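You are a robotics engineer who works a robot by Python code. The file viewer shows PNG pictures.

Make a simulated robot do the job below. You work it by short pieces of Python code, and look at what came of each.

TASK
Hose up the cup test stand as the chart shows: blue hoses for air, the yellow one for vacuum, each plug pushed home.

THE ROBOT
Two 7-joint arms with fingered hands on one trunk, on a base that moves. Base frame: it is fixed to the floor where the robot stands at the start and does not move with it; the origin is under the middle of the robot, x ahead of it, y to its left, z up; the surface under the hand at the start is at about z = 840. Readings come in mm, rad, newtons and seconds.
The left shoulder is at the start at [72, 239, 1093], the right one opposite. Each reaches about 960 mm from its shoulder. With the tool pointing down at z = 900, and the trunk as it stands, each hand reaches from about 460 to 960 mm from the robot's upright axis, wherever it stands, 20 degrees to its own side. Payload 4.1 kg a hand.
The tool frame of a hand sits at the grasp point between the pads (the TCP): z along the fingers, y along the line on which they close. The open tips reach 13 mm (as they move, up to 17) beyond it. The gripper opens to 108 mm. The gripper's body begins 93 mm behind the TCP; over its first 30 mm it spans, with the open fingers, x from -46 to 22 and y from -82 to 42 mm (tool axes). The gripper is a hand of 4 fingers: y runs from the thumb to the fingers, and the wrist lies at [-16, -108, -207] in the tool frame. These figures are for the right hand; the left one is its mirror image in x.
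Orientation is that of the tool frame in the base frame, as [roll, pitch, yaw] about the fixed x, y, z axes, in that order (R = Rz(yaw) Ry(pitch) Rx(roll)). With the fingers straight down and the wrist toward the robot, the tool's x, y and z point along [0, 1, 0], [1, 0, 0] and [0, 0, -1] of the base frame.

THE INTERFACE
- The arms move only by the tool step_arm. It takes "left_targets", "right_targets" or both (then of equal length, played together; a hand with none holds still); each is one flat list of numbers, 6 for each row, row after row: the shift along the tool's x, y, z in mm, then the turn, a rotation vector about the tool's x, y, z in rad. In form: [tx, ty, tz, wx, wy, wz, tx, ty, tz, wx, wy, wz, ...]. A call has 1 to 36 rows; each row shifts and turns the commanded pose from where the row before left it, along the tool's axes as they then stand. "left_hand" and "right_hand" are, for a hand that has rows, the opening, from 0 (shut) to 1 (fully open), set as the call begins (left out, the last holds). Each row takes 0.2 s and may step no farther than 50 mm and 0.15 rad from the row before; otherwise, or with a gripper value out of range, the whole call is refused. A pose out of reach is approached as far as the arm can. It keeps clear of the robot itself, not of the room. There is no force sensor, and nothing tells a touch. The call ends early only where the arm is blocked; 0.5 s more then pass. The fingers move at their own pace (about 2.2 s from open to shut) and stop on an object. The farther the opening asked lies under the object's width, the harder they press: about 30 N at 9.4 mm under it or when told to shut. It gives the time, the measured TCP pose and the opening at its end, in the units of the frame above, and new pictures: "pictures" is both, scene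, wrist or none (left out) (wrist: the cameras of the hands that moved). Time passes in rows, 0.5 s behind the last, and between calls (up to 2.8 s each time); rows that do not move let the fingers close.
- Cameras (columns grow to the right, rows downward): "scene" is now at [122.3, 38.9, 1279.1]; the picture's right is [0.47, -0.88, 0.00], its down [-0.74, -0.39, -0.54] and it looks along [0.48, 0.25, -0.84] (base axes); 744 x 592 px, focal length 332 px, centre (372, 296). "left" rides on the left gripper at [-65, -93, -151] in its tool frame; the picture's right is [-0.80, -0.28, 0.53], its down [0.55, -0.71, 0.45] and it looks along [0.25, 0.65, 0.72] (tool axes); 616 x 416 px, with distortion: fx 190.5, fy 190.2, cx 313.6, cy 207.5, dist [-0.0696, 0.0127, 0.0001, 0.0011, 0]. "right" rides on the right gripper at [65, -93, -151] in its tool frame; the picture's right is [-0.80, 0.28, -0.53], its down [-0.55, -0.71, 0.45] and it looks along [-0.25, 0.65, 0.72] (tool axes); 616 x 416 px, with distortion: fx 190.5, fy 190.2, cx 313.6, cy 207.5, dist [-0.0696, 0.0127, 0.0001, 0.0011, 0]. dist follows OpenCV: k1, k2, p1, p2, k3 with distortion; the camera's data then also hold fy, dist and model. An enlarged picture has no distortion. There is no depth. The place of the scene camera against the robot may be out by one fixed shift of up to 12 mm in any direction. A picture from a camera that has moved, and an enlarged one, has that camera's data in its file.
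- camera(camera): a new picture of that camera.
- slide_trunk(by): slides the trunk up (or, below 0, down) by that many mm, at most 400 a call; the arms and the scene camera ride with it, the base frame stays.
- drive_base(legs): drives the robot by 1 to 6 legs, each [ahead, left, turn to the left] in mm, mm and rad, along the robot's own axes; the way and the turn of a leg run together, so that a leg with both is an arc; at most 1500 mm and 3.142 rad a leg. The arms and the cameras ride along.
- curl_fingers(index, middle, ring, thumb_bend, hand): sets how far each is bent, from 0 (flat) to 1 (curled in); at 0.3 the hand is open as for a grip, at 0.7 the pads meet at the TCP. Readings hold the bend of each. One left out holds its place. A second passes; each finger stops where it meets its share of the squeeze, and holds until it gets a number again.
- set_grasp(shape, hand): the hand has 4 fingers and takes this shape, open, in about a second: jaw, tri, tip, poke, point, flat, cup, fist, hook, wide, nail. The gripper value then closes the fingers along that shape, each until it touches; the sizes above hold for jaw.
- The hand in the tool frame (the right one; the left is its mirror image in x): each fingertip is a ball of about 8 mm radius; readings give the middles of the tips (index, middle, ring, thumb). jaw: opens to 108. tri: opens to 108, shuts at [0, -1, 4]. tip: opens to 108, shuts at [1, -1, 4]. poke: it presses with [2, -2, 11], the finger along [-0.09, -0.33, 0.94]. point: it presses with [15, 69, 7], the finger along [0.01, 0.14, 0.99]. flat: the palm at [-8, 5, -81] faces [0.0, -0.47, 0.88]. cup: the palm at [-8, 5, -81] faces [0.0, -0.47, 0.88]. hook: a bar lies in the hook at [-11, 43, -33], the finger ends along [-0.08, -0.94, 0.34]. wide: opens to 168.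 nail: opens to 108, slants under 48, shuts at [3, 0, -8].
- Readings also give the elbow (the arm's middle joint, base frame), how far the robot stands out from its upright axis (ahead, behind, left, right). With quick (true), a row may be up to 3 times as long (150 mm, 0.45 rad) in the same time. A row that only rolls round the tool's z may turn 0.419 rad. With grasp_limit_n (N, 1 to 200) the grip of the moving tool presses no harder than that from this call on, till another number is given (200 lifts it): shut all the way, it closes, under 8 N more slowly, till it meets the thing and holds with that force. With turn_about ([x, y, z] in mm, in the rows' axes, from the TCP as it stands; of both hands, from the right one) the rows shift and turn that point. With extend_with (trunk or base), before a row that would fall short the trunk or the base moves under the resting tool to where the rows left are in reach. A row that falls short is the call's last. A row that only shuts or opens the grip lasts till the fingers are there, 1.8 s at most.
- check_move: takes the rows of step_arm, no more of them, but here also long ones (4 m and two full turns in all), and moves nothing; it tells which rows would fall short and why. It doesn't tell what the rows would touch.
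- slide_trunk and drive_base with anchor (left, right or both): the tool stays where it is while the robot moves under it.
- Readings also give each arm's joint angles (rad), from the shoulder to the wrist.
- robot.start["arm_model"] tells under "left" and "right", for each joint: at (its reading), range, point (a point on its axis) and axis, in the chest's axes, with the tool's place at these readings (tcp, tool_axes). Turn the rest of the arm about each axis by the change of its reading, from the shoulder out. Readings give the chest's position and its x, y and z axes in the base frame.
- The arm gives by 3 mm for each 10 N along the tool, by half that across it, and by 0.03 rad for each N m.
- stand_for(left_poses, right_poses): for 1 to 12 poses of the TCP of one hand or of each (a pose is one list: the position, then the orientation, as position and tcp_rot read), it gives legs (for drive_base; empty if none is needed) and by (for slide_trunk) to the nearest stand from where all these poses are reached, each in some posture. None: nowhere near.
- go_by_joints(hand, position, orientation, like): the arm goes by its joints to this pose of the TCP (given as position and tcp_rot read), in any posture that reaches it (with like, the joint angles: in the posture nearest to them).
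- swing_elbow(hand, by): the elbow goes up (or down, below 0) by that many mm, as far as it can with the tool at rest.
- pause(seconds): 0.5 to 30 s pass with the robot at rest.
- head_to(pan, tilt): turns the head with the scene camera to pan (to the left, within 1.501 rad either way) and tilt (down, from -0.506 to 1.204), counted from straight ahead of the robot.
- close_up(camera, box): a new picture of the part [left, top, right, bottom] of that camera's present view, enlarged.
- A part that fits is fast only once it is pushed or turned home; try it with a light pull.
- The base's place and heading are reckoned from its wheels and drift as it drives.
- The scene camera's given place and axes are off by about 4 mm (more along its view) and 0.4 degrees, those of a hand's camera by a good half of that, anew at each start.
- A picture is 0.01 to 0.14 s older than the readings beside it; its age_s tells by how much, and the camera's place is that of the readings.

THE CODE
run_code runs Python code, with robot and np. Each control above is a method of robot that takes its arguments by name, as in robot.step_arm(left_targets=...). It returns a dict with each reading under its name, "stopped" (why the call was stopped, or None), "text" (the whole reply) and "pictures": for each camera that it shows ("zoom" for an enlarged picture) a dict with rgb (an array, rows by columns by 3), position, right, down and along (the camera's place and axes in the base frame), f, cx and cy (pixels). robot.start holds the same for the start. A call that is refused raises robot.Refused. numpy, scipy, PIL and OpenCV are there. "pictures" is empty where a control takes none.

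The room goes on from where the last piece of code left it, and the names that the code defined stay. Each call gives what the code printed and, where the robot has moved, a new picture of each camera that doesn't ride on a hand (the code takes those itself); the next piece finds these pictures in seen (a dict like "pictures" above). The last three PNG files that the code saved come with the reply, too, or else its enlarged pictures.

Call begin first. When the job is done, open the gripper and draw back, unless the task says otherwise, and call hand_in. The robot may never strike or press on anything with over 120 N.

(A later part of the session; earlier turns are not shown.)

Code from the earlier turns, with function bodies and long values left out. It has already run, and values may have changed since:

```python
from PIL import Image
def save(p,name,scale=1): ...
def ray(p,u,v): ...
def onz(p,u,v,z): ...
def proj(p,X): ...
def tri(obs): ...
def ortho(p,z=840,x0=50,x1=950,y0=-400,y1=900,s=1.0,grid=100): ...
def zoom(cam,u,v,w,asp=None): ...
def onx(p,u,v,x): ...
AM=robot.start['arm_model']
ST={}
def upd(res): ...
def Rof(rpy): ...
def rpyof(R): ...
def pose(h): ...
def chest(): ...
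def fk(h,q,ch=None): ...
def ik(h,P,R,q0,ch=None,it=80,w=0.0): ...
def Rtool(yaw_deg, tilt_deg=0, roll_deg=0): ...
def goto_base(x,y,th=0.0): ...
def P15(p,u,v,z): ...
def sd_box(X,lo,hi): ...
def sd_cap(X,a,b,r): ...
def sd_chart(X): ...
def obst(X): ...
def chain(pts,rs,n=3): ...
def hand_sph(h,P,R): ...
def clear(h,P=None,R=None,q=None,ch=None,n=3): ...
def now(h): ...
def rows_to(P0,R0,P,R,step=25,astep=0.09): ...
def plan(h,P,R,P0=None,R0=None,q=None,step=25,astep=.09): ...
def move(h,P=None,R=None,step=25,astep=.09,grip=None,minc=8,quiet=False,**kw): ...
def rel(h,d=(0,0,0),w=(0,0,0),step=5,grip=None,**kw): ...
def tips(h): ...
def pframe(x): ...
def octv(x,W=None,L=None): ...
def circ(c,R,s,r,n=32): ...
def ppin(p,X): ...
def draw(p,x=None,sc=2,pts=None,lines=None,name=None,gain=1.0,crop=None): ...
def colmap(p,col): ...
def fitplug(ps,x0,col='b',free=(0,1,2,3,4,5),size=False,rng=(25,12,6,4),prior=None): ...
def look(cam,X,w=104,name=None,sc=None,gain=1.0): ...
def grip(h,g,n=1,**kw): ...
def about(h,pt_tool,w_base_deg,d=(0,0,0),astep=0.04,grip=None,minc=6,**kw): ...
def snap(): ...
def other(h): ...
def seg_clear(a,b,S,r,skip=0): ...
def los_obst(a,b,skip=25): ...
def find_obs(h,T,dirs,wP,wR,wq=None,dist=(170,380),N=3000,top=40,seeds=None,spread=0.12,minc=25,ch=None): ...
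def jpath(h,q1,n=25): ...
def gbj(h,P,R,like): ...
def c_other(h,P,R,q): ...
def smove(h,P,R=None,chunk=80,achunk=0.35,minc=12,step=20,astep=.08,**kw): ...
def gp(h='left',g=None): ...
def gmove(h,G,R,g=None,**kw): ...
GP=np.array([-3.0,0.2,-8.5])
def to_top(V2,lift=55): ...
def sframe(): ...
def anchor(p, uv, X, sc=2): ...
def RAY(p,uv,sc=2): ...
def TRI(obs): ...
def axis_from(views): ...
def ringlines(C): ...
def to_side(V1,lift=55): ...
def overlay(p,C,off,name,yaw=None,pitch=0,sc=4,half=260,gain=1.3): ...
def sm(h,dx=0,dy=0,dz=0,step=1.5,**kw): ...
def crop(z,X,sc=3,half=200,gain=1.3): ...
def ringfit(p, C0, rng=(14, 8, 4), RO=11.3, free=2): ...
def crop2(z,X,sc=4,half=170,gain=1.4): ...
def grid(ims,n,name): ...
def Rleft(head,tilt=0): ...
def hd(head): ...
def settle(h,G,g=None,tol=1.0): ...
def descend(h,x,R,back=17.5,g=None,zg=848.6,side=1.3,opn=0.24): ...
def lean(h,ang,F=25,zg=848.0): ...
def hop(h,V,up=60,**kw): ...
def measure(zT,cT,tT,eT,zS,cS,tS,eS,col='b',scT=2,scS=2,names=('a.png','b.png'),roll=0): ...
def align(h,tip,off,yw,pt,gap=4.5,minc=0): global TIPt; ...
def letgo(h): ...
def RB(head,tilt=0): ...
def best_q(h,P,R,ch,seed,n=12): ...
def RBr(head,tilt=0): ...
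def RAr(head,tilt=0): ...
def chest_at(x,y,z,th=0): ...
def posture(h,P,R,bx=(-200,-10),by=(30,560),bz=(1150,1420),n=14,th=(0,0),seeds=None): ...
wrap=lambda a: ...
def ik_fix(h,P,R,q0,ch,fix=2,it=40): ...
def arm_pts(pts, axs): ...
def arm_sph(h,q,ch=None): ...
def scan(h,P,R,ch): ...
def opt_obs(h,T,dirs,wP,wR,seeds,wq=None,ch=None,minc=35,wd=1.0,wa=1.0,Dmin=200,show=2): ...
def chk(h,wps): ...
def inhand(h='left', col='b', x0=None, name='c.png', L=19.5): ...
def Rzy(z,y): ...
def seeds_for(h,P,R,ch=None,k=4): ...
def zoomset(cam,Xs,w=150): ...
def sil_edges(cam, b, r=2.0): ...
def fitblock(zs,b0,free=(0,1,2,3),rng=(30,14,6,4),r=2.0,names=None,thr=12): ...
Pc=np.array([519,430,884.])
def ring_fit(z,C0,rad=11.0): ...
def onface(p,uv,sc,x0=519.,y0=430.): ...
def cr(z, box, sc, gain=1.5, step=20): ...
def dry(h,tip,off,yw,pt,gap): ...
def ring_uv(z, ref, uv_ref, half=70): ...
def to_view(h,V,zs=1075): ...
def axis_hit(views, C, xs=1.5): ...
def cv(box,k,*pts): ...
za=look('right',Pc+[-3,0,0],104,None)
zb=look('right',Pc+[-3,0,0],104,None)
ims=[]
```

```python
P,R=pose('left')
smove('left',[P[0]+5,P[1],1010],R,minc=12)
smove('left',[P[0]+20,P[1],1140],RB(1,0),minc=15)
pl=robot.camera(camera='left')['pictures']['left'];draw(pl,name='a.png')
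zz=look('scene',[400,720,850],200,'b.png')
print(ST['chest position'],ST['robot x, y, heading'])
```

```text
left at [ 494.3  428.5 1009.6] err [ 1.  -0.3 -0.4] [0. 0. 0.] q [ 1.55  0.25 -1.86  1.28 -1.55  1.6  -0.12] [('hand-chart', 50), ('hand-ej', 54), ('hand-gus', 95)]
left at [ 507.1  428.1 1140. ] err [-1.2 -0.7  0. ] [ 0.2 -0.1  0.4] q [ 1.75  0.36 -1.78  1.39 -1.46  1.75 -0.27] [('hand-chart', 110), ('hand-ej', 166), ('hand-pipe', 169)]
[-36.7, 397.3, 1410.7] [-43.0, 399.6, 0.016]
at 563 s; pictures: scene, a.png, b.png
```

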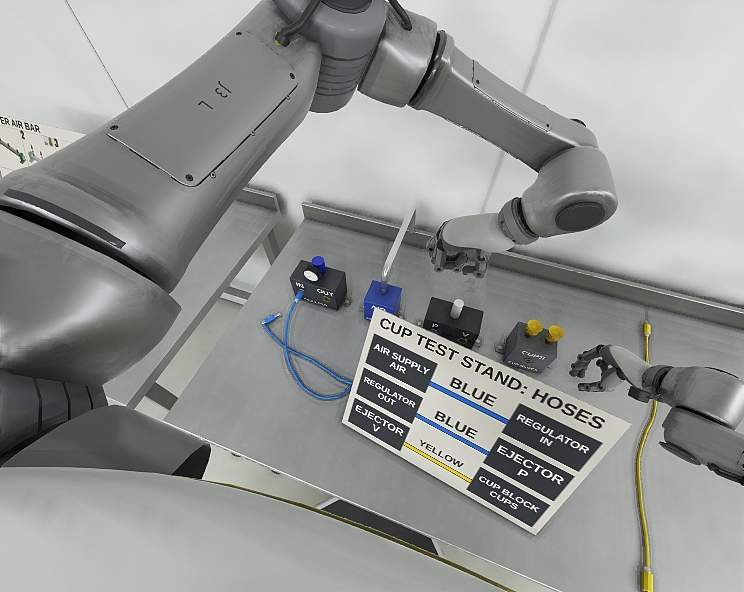

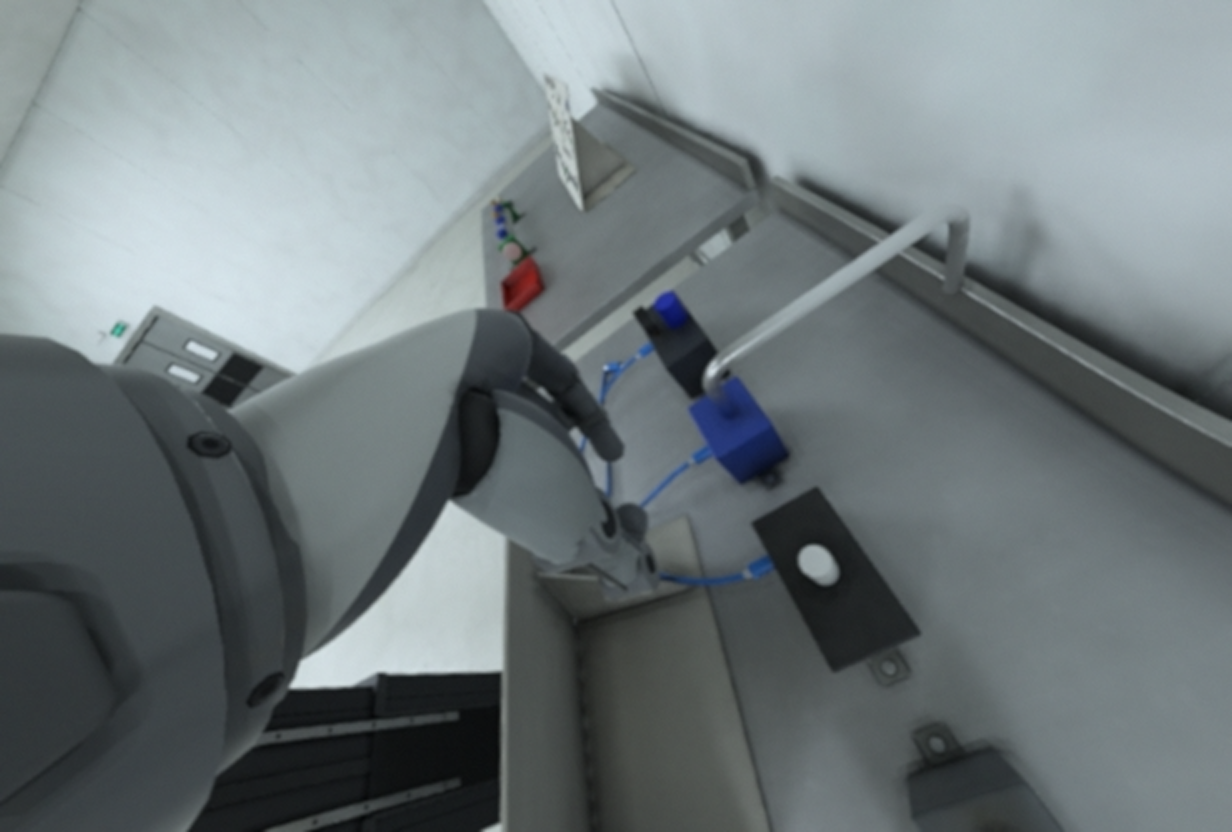

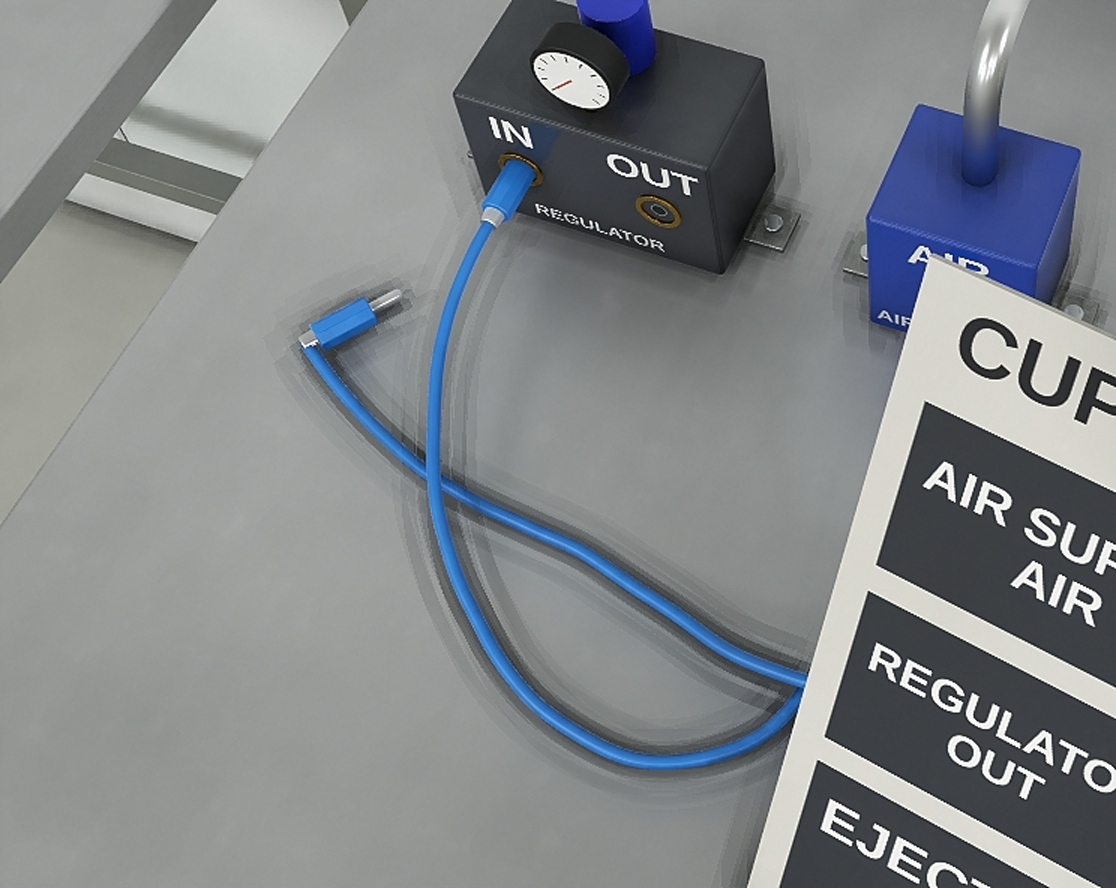

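```python
def clr(h,P,R,q,ch):
    S,r=hand_sph(h,P,R);A,ar=arm_sph(h,q,ch)
    o={'hand-'+k:int((v-r).min()) for k,v in obst(S).items()};o.update({'arm-'+k:int((v-ar).min()) for k,v in obst(A).items()})
    return sorted(o.items(),key=lambda kv:kv[1])[:4]
def marg(h,q):
    lim=np.array(AM[h]['range']);return round(float(np.minimum(q-lim[:,0],lim[:,1]-q).min()),2)
print(np.round(AM['left']['range'],2).tolist())
q0=np.array([1.34,0.1,-1.97,1.04,-1.66,1.47,-0.14])
for by in (400,470,540):
  for cz in (1410,1300):
    ch=chest_at(-43,by,cz,0.016);print('base',by,cz)
    for nm,G,R in (('OUT pre',[472,720,884],RB(1,0)),('OUT home',[494,720,884],RB(1,0)),('OUT home t5',[494,720,884],RB(1,8)),('pick-25',[435,835,849],RB(-25,0)),('pick 40',[420,700,849],RB(40,0)),('pick 80',[420,700,849],RB(80,0))):
        P=np.array(G)-R@GP;q,e=ik('left',P,R,q0,ch);print('  ',nm,q.round(2),round(float(e),3),marg('left',q),clr('left',P,R,q,ch))
```

```text
[[-1.15, 2.97], [-0.4, 2.57], [-2.57, 2.57], [0.03, 2.51], [-2.86, 2.86], [-2.01, 2.01], [-3.0, 3.0]]
base 400 1410
   OUT pre [ 1.34  0.66 -2.17  1.45 -1.87  1.21 -0.29] 0.0 0.4 [('hand-pipe', 24), ('hand-reg', 25), ('arm-chart', 32), ('hand-table', 34)]
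   OUT home [ 1.34  0.65 -2.15  1.37 -1.85  1.21 -0.36] 0.0 0.42 [('hand-reg', 6), ('hand-pipe', 22), ('hand-table', 34), ('arm-chart', 43)]
   OUT home t5 [ 1.36  0.64 -2.2   1.46 -1.97  1.18 -0.13] 0.0 0.37 [('hand-reg', 10), ('hand-pipe', 25), ('arm-chart', 32), ('hand-table', 34)]
   pick-25 [ 1.32  0.79 -2.41  1.6  -2.36  0.94 -0.3 ] 0.0 0.16 [('hand-table', 0), ('hand-reg', 45), ('arm-reg', 80), ('hand-air', 119)]
   pick 40 [ 1.17  0.65 -2.01  1.27 -1.57  1.32  0.03] 0.0 0.55 [('hand-table', 0), ('arm-pipe', 23), ('hand-pipe', 30), ('hand-reg', 44)]
   pick 80 [ 1.03  0.73 -1.82  1.1  -1.29  1.35  0.3 ] 0.0 0.65 [('hand-reg', -7), ('hand-table', 0), ('arm-reg', 24), ('arm-pipe', 35)]
base 400 1300
   OUT pre [ 1.53  0.82 -2.13  1.69 -1.81  1.33 -0.3 ] 0.0 0.43 [('hand-pipe', 24), ('hand-reg', 25), ('arm-chart', 32), ('hand-table', 34)]
   OUT home [ 1.52  0.8  -2.12  1.62 -1.79  1.33 -0.37] 0.0 0.45 [('hand-reg', 6), ('hand-pipe', 22), ('hand-table', 34), ('arm-chart', 43)]
   OUT home t5 [ 1.55  0.8  -2.16  1.7  -1.91  1.29 -0.16] 0.0 0.41 [('hand-reg', 10), ('hand-pipe', 25), ('arm-chart', 32), ('hand-table', 34)]
   pick-25 [ 1.54  0.98 -2.41  1.86 -2.3   1.03 -0.4 ] 0.0 0.16 [('hand-table', 0), ('hand-reg', 45), ('arm-reg', 82), ('hand-air', 119)]
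   pick 40 [ 1.34  0.81 -1.99  1.55 -1.52  1.42  0.1 ] 0.0 0.58 [('hand-table', 0), ('arm-pipe', 21), ('hand-pipe', 30), ('hand-reg', 44)]
   pick 80 [ 1.2   0.9  -1.82  1.39 -1.24  1.43  0.42] 0.0 0.58 [('hand-reg', -7), ('hand-table', 0), ('arm-reg', 21), ('arm-pipe', 37)]
base 470 1410
   OUT pre [ 1.35  0.53 -2.12  1.41 -1.82  1.29 -0.24] 0.0 0.45 [('hand-pipe', 24), ('hand-reg', 25), ('arm-chart', 32), ('hand-table', 34)]
   OUT home [ 1.34  0.52 -2.11  1.34 -1.8   1.28 -0.31] 0.0 0.46 [('hand-reg', 6), ('hand-pipe', 22), ('hand-table', 34), ('arm-pipe', 42)]
   OUT home t5 [ 1.37  0.51 -2.15  1.42 -1.91  1.25 -0.09] 0.0 0.41 [('hand-reg', 10), ('hand-pipe', 25), ('arm-chart', 32), ('hand-table', 34)]
   pick-25 [ 1.34  0.67 -2.37  1.63 -2.29  1.04 -0.25] 0.0 0.2 [('hand-table', 0), ('hand-reg', 45), ('arm-reg', 79), ('hand-air', 119)]
   pick 40 [ 1.17  0.52 -1.97  1.23 -1.55  1.37  0.11] 0.0 0.59 [('hand-table', 0), ('arm-pipe', 21), ('hand-pipe', 30), ('hand-reg', 44)]
   pick 80 [ 1.05  0.61 -1.79  1.09 -1.29  1.37  0.41] 0.0 0.64 [('hand-reg', -7), ('hand-table', 0), ('arm-reg', 21), ('arm-pipe', 37)]
base 470 1300
   OUT pre [ 1.53  0.68 -2.07  1.65 -1.75  1.39 -0.23] 0.0 0.49 [('hand-pipe', 24), ('hand-reg', 25), ('arm-chart', 33), ('hand-table', 34)]
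   OUT home [ 1.53  0.67 -2.06  1.58 -1.73  1.39 -0.3 ] 0.0 0.5 [('hand-reg', 6), ('hand-pipe', 22), ('hand-table', 34), ('arm-pipe', 42)]
   OUT home t5 [ 1.55  0.66 -2.1   1.67 -1.84  1.36 -0.1 ] 0.0 0.46 [('hand-reg', 10), ('hand-pipe', 25), ('arm-chart', 32), ('hand-table', 34)]
   pick-25 [ 1.55  0.84 -2.35  1.9  -2.22  1.13 -0.32] 0.0 0.22 [('hand-table', 0), ('hand-reg', 45), ('arm-reg', 80), ('hand-air', 119)]
   pick 40 [ 1.34  0.67 -1.94  1.52 -1.48  1.47  0.2 ] 0.0 0.54 [('hand-table', 0), ('arm-pipe', 19), ('hand-pipe', 30), ('hand-reg', 44)]
   pick 80 [ 1.2   0.77 -1.77  1.39 -1.24  1.44  0.55] 0.0 0.57 [('hand-reg', -7), ('hand-table', 0), ('arm-reg', 18), ('hand-pipe', 39)]
base 540 1410
   OUT pre [ 1.35  0.4  -2.07  1.34 -1.76  1.35 -0.21] 0.0 0.49 [('hand-pipe', 24), ('hand-reg', 25), ('arm-chart', 33), ('hand-table', 34)]
   OUT home [ 1.35  0.39 -2.06  1.26 -1.75  1.35 -0.28] 0.0 0.5 [('hand-reg', 6), ('hand-pipe', 22), ('hand-table', 34), ('arm-pipe', 41)]
   OUT home t5 [ 1.37  0.37 -2.11  1.34 -1.85  1.32 -0.08] 0.0 0.46 [('hand-reg', 10), ('hand-pipe', 25), ('arm-chart', 33), ('hand-table', 34)]
   pick-25 [ 1.35  0.54 -2.32  1.62 -2.2   1.12 -0.22] 0.0 0.25 [('hand-table', 0), ('hand-reg', 45), ('arm-reg', 78), ('hand-air', 119)]
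   pick 40 [ 1.18  0.38 -1.93  1.15 -1.52  1.43  0.16] 0.0 0.58 [('hand-table', 0), ('arm-pipe', 20), ('hand-pipe', 30), ('hand-reg', 44)]
   pick 80 [ 1.06  0.48 -1.76  1.04 -1.29  1.39  0.5 ] 0.0 0.61 [('hand-reg', -7), ('hand-table', 0), ('arm-reg', 19), ('arm-pipe', 38)]
base 540 1300
   OUT pre [ 1.53  0.53 -2.01  1.58 -1.69  1.46 -0.19] 0.0 0.55 [('hand-pipe', 24), ('hand-reg', 25), ('arm-chart', 33), ('hand-table', 34)]
   OUT home [ 1.53  0.53 -2.01  1.51 -1.68  1.46 -0.25] 0.0 0.55 [('hand-reg', 6), ('hand-pipe', 22), ('hand-table', 34), ('arm-pipe', 41)]
   OUT home t5 [ 1.55  0.51 -2.04  1.59 -1.77  1.42 -0.06] 0.0 0.52 [('hand-reg', 10), ('hand-pipe', 25), ('arm-chart', 33), ('hand-table', 34)]
   pick-25 [ 1.55  0.7  -2.28  1.89 -2.13  1.22 -0.25] 0.0 0.29 [('hand-table', 0), ('hand-reg', 45), ('arm-reg', 79), ('hand-air', 119)]
   pick 40 [ 1.34  0.53 -1.89  1.44 -1.44  1.52  0.27] 0.0 0.49 [('hand-table', 0), ('arm-pipe', 18), ('hand-pipe', 30), ('hand-reg', 44)]
   pick 80 [ 1.21  0.64 -1.73  1.34 -1.23  1.46  0.65] 0.0 0.55 [('hand-reg', -7), ('hand-table', 0), ('arm-reg', 17), ('hand-pipe', 39)]
at 563 s; pictures: none, as the robot has not moved
```

```python
for nm,uv,z in (('tip',(401,295),847),('front',(368,312),847),('rear',(317,335),847),('ferr',(307,343),847),('h1',(370,425),844),('cross',(433,480),844),('h2',(500,515),844),('h3',(570,547),844),('h4',(650,597),844),('h5',(730,652),846),('h6',(800,680),850),('b2a',(436,380),866),('b2b',(460,600),844),('b2c',(540,710),844),('b2d',(650,763),844),('b2e',(760,735),844),('OUT',(658,211),884)):
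    o,d=ray(zz,(uv[0]+.5)/1.5-.5,(uv[1]+.5)/1.5-.5);print(nm,(o+d*(z-o[2])/d[2]).round())
ch=chest()
for G in ([372,720,849],[340,660,865],[380,640,865],[420,630,865],[420,630,920]):
    for hd_ in (20,45,70,95):
        R=RB(hd_,0);P=np.array(G)-R@GP;q,e=ik('left',P,R,q0,ch);print(G,hd_,round(float(e),3),marg('left',q),[c for c in clr('left',P,R,q,ch) if c[0]!='hand-table'][:3])
```

```text
tip [446. 829. 847.]
front [432. 839. 847.]
rear [412. 855. 847.]
ferr [407. 857. 847.]
h1 [380. 808. 844.]
cross [366. 767. 844.]
h2 [362. 730. 844.]
h3 [359. 694. 844.]
h4 [350. 651. 844.]
h5 [339. 608. 846.]
h6 [337. 574. 850.]
b2a [403. 781. 866.]
b2b [320. 727. 844.]
b2c [288. 672. 844.]
b2d [285. 619. 844.]
b2e [311. 582. 844.]
OUT [513. 719. 884.]
[372, 720, 849] 20 0.0 0.4 [('arm-chart', 17), ('hand-chart', 19), ('hand-reg', 66)]
[372, 720, 849] 45 0.0 0.53 [('hand-reg', 30), ('arm-chart', 41), ('hand-chart', 51)]
[372, 720, 849] 70 0.0 0.66 [('hand-reg', 16), ('arm-reg', 27), ('hand-pipe', 69)]
[372, 720, 849] 95 0.0 0.76 [('arm-reg', 19), ('hand-reg', 31), ('arm-pipe', 93)]
[340, 660, 865] 20 0.0 0.43 [('arm-chart', -34), ('hand-chart', -32), ('hand-gus', 47)]
[340, 660, 865] 45 0.0 0.55 [('arm-chart', -25), ('hand-chart', -18), ('arm-pipe', 56)]
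[340, 660, 865] 70 0.0 0.67 [('arm-chart', 15), ('hand-chart', 27), ('arm-pipe', 61)]
[340, 660, 865] 95 0.0 0.78 [('arm-reg', 43), ('hand-chart', 59), ('arm-chart', 61)]
[380, 640, 865] 20 0.0 0.47 [('arm-chart', -46), ('hand-chart', -37), ('arm-gus', 36)]
[380, 640, 865] 45 0.0 0.59 [('arm-chart', -8), ('hand-chart', 0), ('arm-pipe', 21)]
[380, 640, 865] 70 0.0 0.67 [('arm-pipe', 23), ('arm-chart', 29), ('hand-pipe', 33)]
[380, 640, 865] 95 0.0 0.74 [('hand-pipe', 38), ('arm-pipe', 38), ('hand-reg', 41)]
[420, 630, 865] 20 0.0 0.5 [('arm-chart', -9), ('hand-chart', -1), ('hand-pipe', 10)]
[420, 630, 865] 45 0.0 0.62 [('arm-pipe', 0), ('hand-pipe', 7), ('arm-chart', 27)]
[420, 630, 865] 70 0.0 0.62 [('arm-pipe', -2), ('hand-pipe', 2), ('hand-air', 31)]
[420, 630, 865] 95 0.0 0.67 [('hand-pipe', 9), ('arm-pipe', 12), ('hand-reg', 24)]
[420, 630, 920] 20 0.0 0.52 [('hand-chart', -18), ('arm-chart', -17), ('hand-pipe', 32)]
[420, 630, 920] 45 0.0 0.57 [('hand-chart', 18), ('arm-chart', 22), ('hand-pipe', 30)]
[420, 630, 920] 70 0.0 0.58 [('hand-air', 38), ('hand-pipe', 39), ('arm-pipe', 46)]
[420, 630, 920] 95 0.0 0.65 [('hand-air', 39), ('hand-pipe', 40), ('hand-chart', 50)]
at 563 s; pictures: none, as the robot has not moved
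```

```python
smove('left',[470,600,1180],RB(30,0),minc=20)
smove('left',[370,725,1150],RB(85,0),minc=20)
smove('left',[362,728,960],RB(85,0),minc=20)
zl=look('left',[365,745,844],200,'a.png',gain=1.3)
zs_=look('scene',[400,720,850],200,'b.png')
```

```text
left at [ 471.5  597.9 1179.8] err [ 1.5 -2.1 -0.2] [-0.3  0.2  0.2] q [ 1.7   0.81 -1.79  1.66 -1.31  1.78  0.02] [('hand-chart', 114), ('hand-pipe', 166), ('hand-gus', 224)]
left at [ 369.3  724.1 1148. ] err [-0.7 -0.9 -2. ] [ 0.   0.2 -0.1] q [ 1.53  1.28 -1.86  1.84 -1.07  1.56  0.58] [('hand-chart', 177), ('hand-reg', 198), ('hand-pipe', 226)]
left at [362.6 726.3 958.6] err [ 0.6 -1.7 -1.4] [-0.1 -0.1  0. ] q [ 1.24  1.05 -1.95  1.62 -1.21  1.28  0.51] [('hand-reg', 94), ('hand-chart', 125), ('arm-chart', 126)]
at 575 s; pictures: scene, a.png, b.png
```

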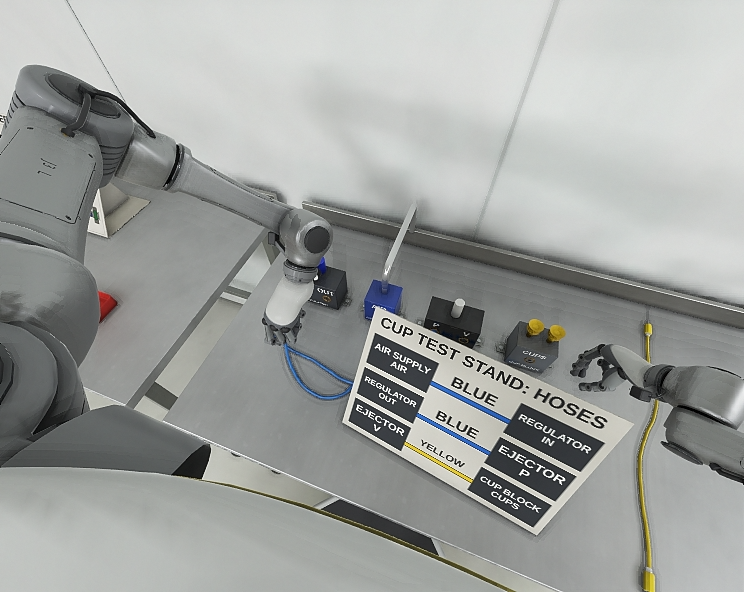

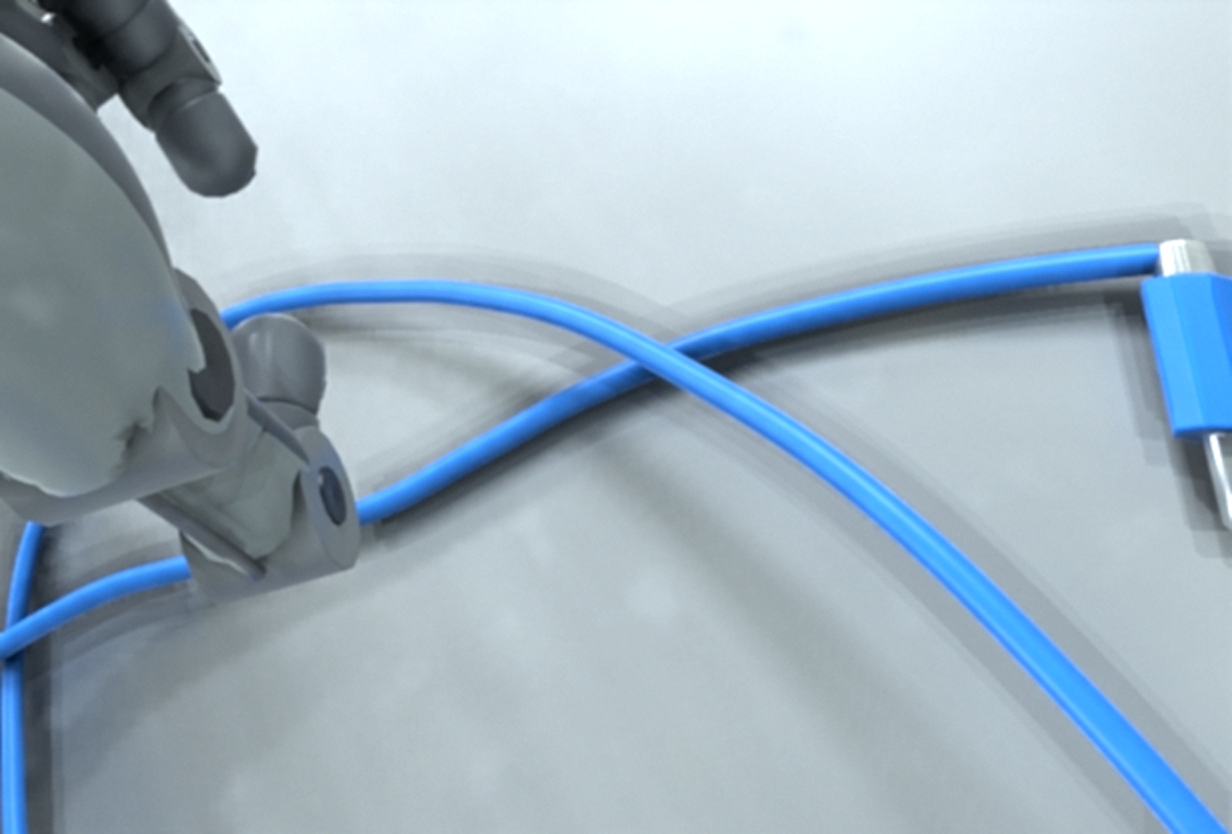

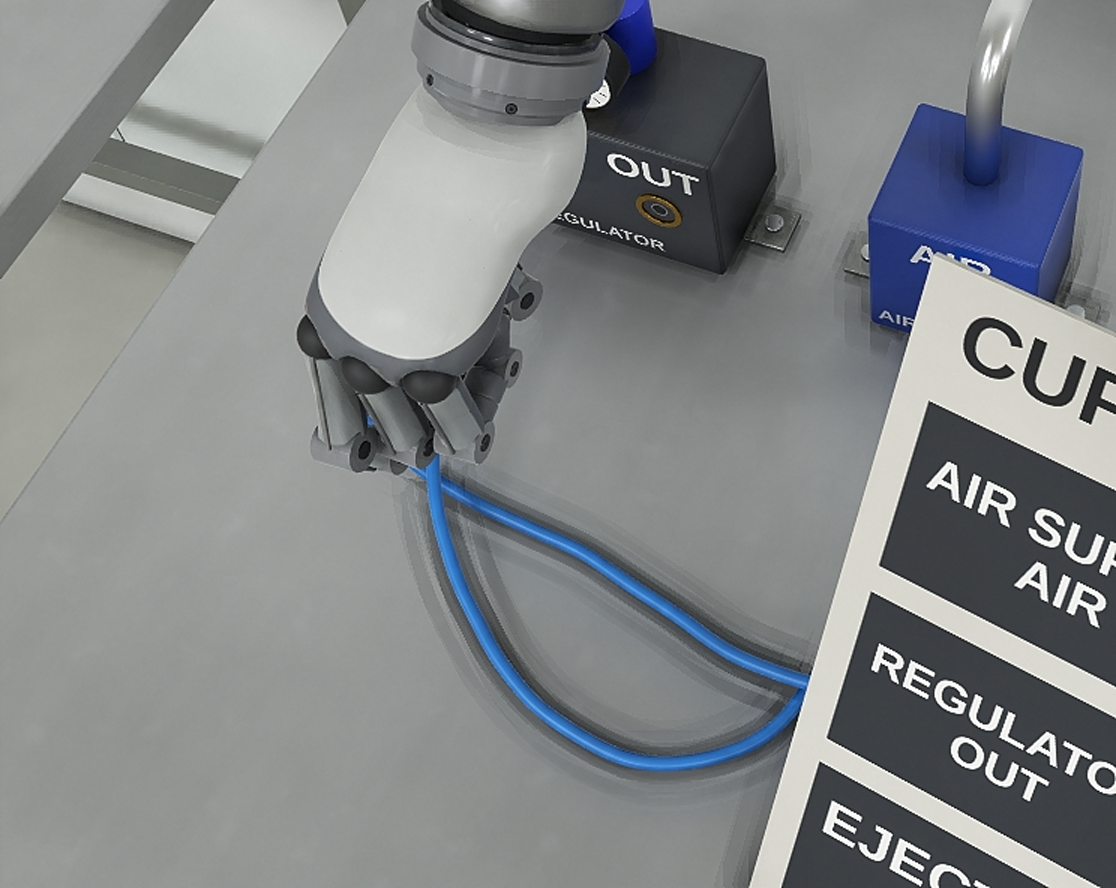

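```python
def onz2(p,uv,z,sc=2): return onz(p,(uv[0]+.5)/sc-.5,(uv[1]+.5)/sc-.5,z)
H=np.array([onz2(zl,uv,843.8) for uv in ((380,503),(450,467),(520,428),(590,391),(740,331),(900,291),(1150,258))]);print(H.round(1))
print('b2',np.array([onz2(zl,uv,845) for uv in ((240,312),(330,293),(420,291),(520,303),(590,324))]).round())
print(ST['left_shape'],ST['left_finger_gap'])
```

```text
[[357.2 684.3 843.8]
 [359.5 705.1 843.8]
 [361.2 725.6 843.8]
 [363.1 745.  843.8]
 [370.7 781.5 843.8]
 [382.1 813.5 843.8]
 [402.1 852.8 843.8]]
b2 [[287. 670. 845.]
 [300. 698. 845.]
 [316. 721. 845.]
 [335. 742. 845.]
 [350. 754. 845.]]
nail 27.1
at 575 s; pictures: none, as the robot has not moved
```

```python
R=RB(85,0)
G=descend('left',np.array([360.8,720,844,85.]),R,back=0,zg=848.4,side=0.0,opn=0.18)
za=look('left',gp('left'),104,None)
grip('left',0.0,2,grasp_limit_n=5)
zb=look('left',gp('left'),104,None)
rel('left',[0,0,16],step=8)
zc=look('left',gp('left'),104,None)
print(ST['left_finger_gap'])
grid([draw(z,sc=1,gain=1.3) for z in (za,zb,zc)],2,'a.png')
```

```text
target [360.8 720.  848.4] at [360.179 718.913 849.397] [-2.4, 17.9, -7.4] [-1.0, -17.8, -9.0] [('arm-reg', 27), ('hand-reg', 37), ('arm-pipe', 88)]
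left gap 0.0 [-2.9, 8.1, -7.4] [-2.0, -7.6, -8.7] [360.  715.8 841.6]
0.0
at 582 s; pictures: scene, a.png
```

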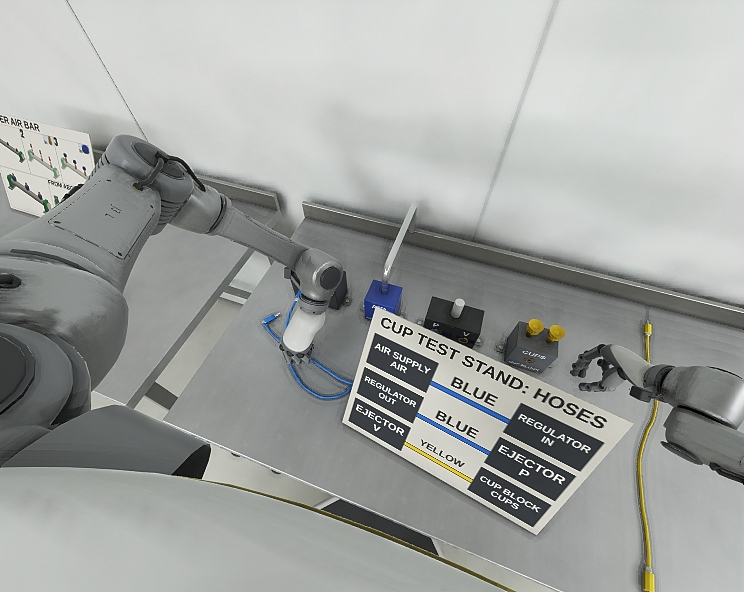

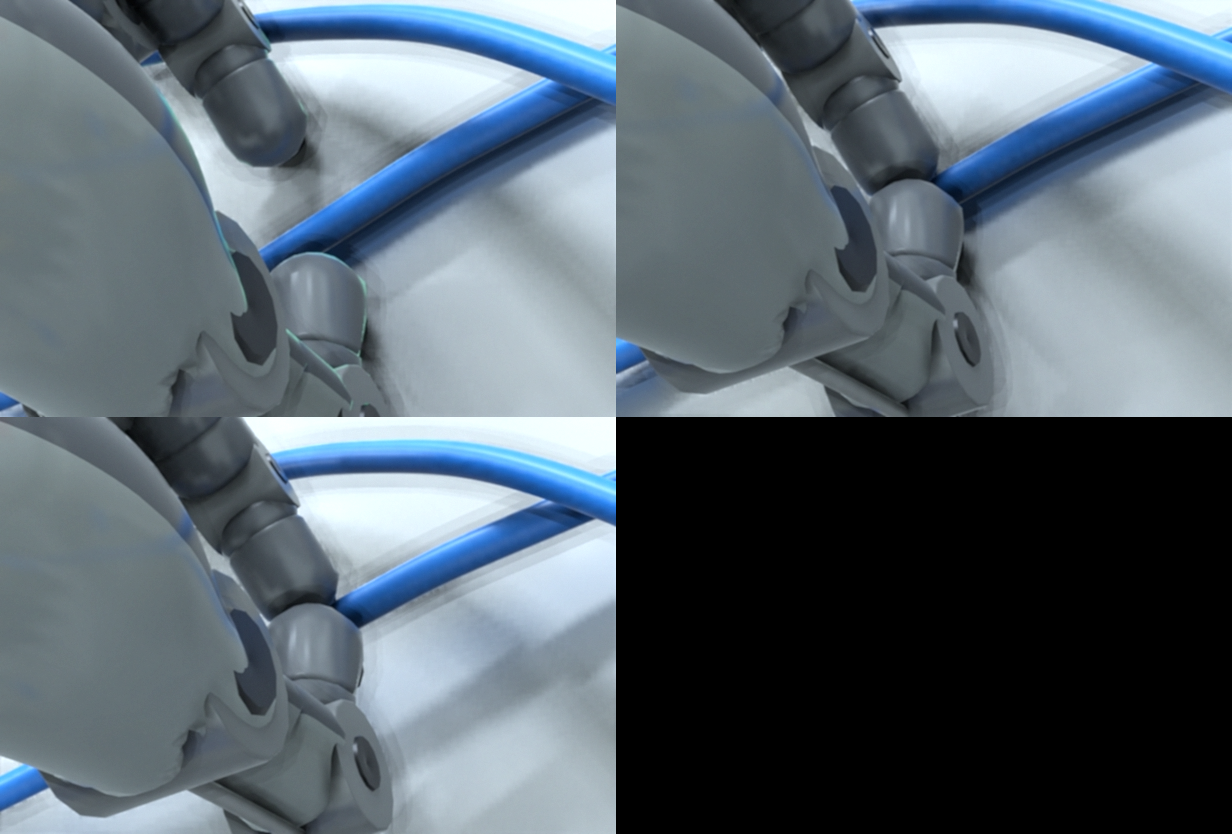

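```python
gmove('left',[392,655,866],RB(88,0),step=10,minc=12)
zs_=look('scene',[400,720,850],200,'b.png')
zl=look('left',[385,760,844],220,'a.png',gain=1.3)
```

```text
left at [392.8 653.  857. ] err [ 0.705  1.005 -0.5  ] [ 0.3 -0.3  0. ] q [ 1.11  0.75 -1.92  1.29 -1.17  1.22  0.52] [('hand-reg', 26), ('hand-pipe', 34), ('arm-pipe', 36)]
at 584 s; pictures: scene, b.png, a.png
```

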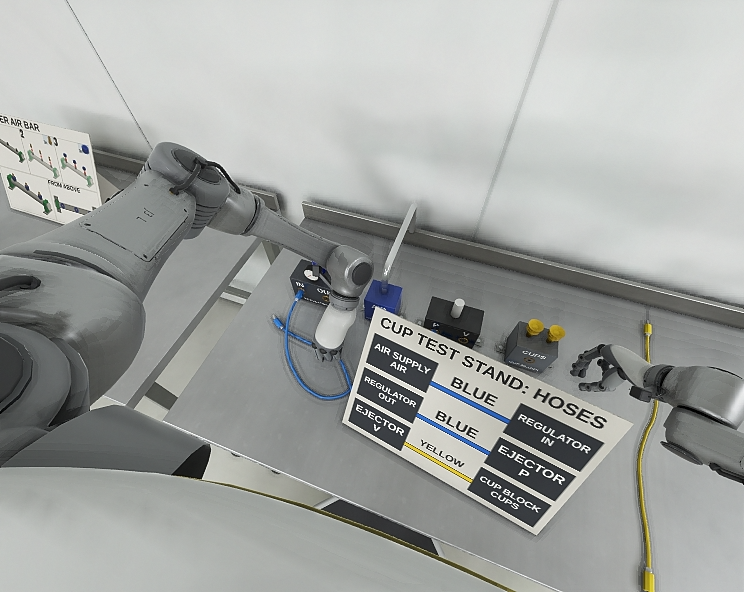

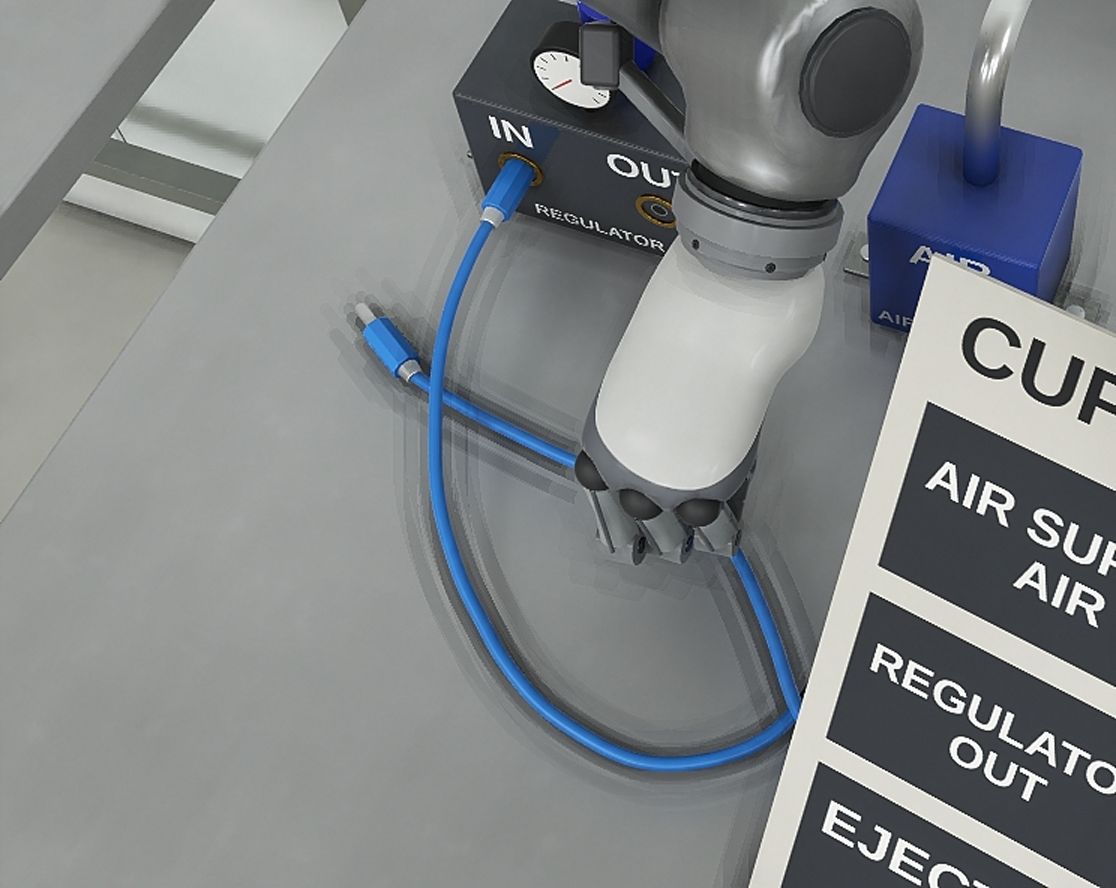

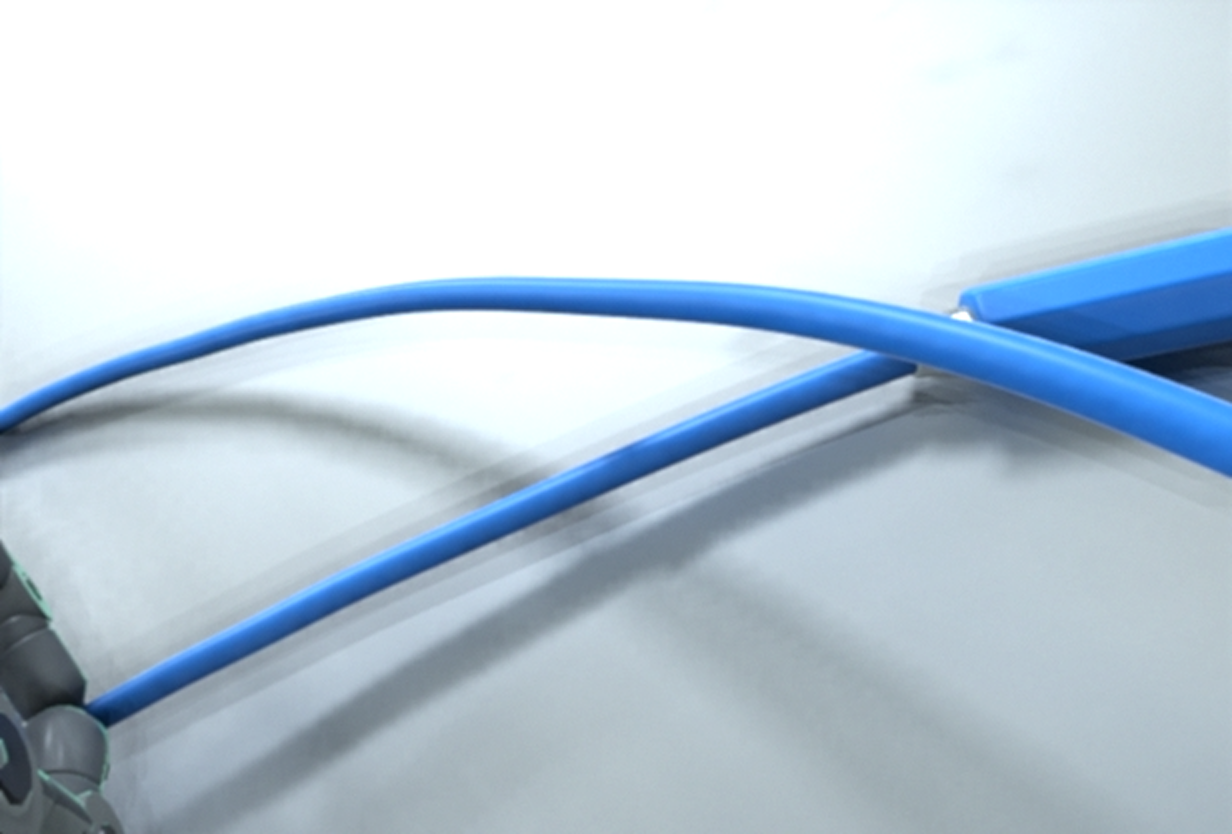

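```python
gmove('left',[388,635,866],RB(90,0),step=8,minc=12)
gmove('left',[388,635,851],RB(90,0),step=6,minc=10)
grip('left',0.18,2)
rel('left',[0,0,50],step=12)
smove('left',[385,720,960],RB(85,0),minc=20)
zs_=look('scene',[400,720,850],200,'b.png')
zl=look('left',[392,745,844],200,'a.png',gain=1.3)
```

```text
left at [386.6 633.6 857.8] err [-1.6  1.6  0.3] [-0.1  0.   0.3] q [ 1.11  0.73 -1.91  1.3  -1.15  1.21  0.58] [('hand-pipe', 29), ('arm-pipe', 31), ('hand-reg', 38)]
left at [388.5 630.3 842.4] err [ 0.3 -1.7 -0.1] [ 0.   0.2 -0.3] q [ 1.09  0.7  -1.92  1.24 -1.15  1.21  0.55] [('hand-pipe', 17), ('arm-pipe', 19), ('hand-reg', 32)]
left gap 20.3 [-1.6, 17.4, -6.7] [-1.0, -18.9, -8.4] [388.5 630.3 842.7]
left at [384.7 721.6 957.9] err [-0.3  1.6 -2.1] [ 0.2  0.  -0.2] q [ 1.24  1.01 -1.93  1.54 -1.19  1.32  0.48] [('hand-reg', 73), ('hand-chart', 125), ('hand-air', 128)]
at 591 s; pictures: scene, b.png, a.png
```

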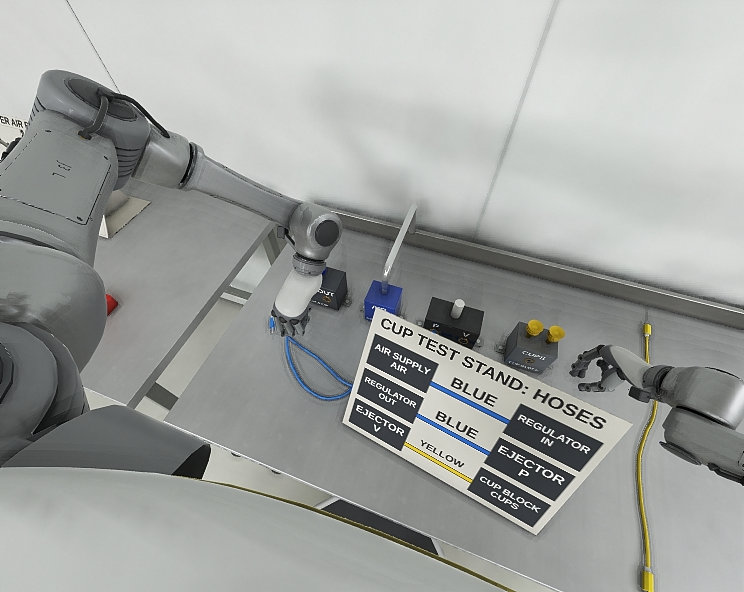

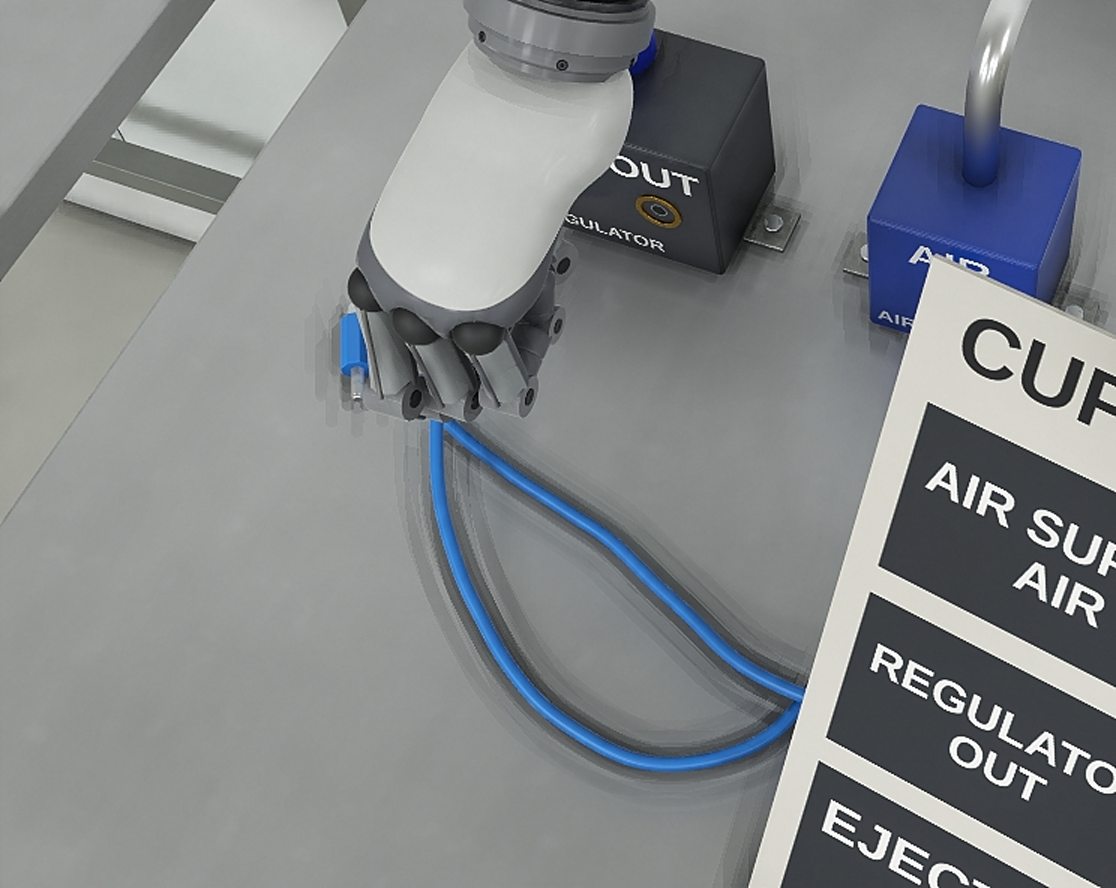

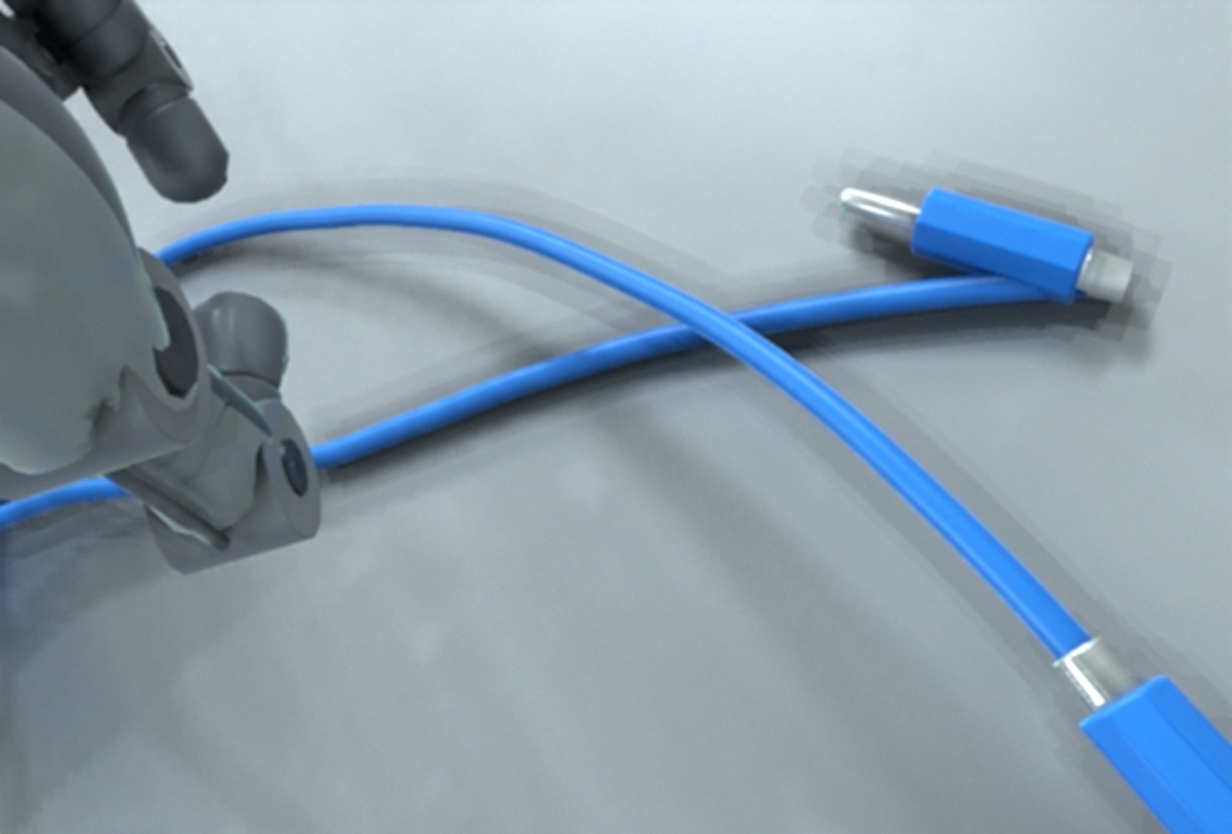

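```python
H=np.array([onz2(zl,uv,844) for uv in ((330,453),(420,420),(500,390),(580,362),(660,339),(780,317),(900,298),(1020,288))]);print(H.round(1))
print('b2',np.array([onz2(zl,uv,z) for uv,z in (((380,215),844),((500,230),846),((600,265),850),((720,328),856))]).round())
print('plug',onz2(zl,(843,197),849).round(),onz2(zl,(1130,280),852).round())
```

```text
[[367.4 679.7 844. ]
 [373.6 705.4 844. ]
 [378.6 727.1 844. ]
 [383.8 747.3 844. ]
 [389.7 765.8 844. ]
 [400.1 789.9 844. ]
 [410.1 811.5 844. ]
 [420.7 830.  844. ]]
b2 [[318. 724. 844.]
 [345. 750. 846.]
 [369. 765. 850.]
 [399. 778. 856.]]
plug [388. 817. 849.] [431. 843. 852.]
at 591 s; pictures: none, as the robot has not moved
```

```python
R=RB(76,0)
print(clr('left',np.array([381,737,848.4])-R@GP,R,ik('left',np.array([381,737,848.4])-R@GP,R,ST['left_joint angles'])[0],chest()))
```

```text
[('hand-table', -1), ('hand-reg', 11), ('arm-reg', 23), ('arm-pipe', 80)]
at 591 s; pictures: none, as the robot has not moved
```

```python
R=RB(82,0)
G=descend('left',np.array([380.5,735,844,82.]),R,back=0,zg=848.2,side=0.0,opn=0.18)
grip('left',0.0,2,grasp_limit_n=5)
rel('left',[0,0,14],step=7)
za=look('left',gp('left')+[10,40,-10],200,None)
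gmove('left',[386,685,866],RB(86,0),step=8,minc=8)
zb=look('left',gp('left')+[10,80,-10],200,None)
gmove('left',[388,635,868],RB(90,0),step=8,minc=12)
zc=look('left',gp('left')+[10,110,-10],200,None)
grid([draw(z,sc=1,gain=1.3) for z in (za,zb,zc)],2,'a.png')
zs_=look('scene',[400,720,850],200,'b.png')
```

```text
target [380.5 735.  848.2] at [381.271 735.857 849.813] [-2.0, 16.8, -7.6] [-1.0, -18.9, -8.4] [('hand-reg', 15), ('arm-reg', 24), ('arm-pipe', 83)]
left gap 0.0 [-3.4, 8.0, -6.4] [-2.8, -7.0, -7.7] [381.3 733.7 841.8]
left at [387.6 681.9 855.3] err [ 1.61  -0.093 -2.2  ] [-0.2 -0.  -0.1] q [ 1.1   0.79 -1.94  1.29 -1.19  1.22  0.45] [('hand-reg', 21), ('arm-reg', 38), ('hand-pipe', 54)]
left at [386.4 630.1 860.8] err [-1.8 -1.9  1.3] [ 0.2  0.  -0.4] q [ 1.11  0.72 -1.91  1.31 -1.16  1.21  0.58] [('hand-pipe', 28), ('arm-pipe', 31), ('hand-reg', 43)]
at 601 s; pictures: scene, a.png, b.png
```

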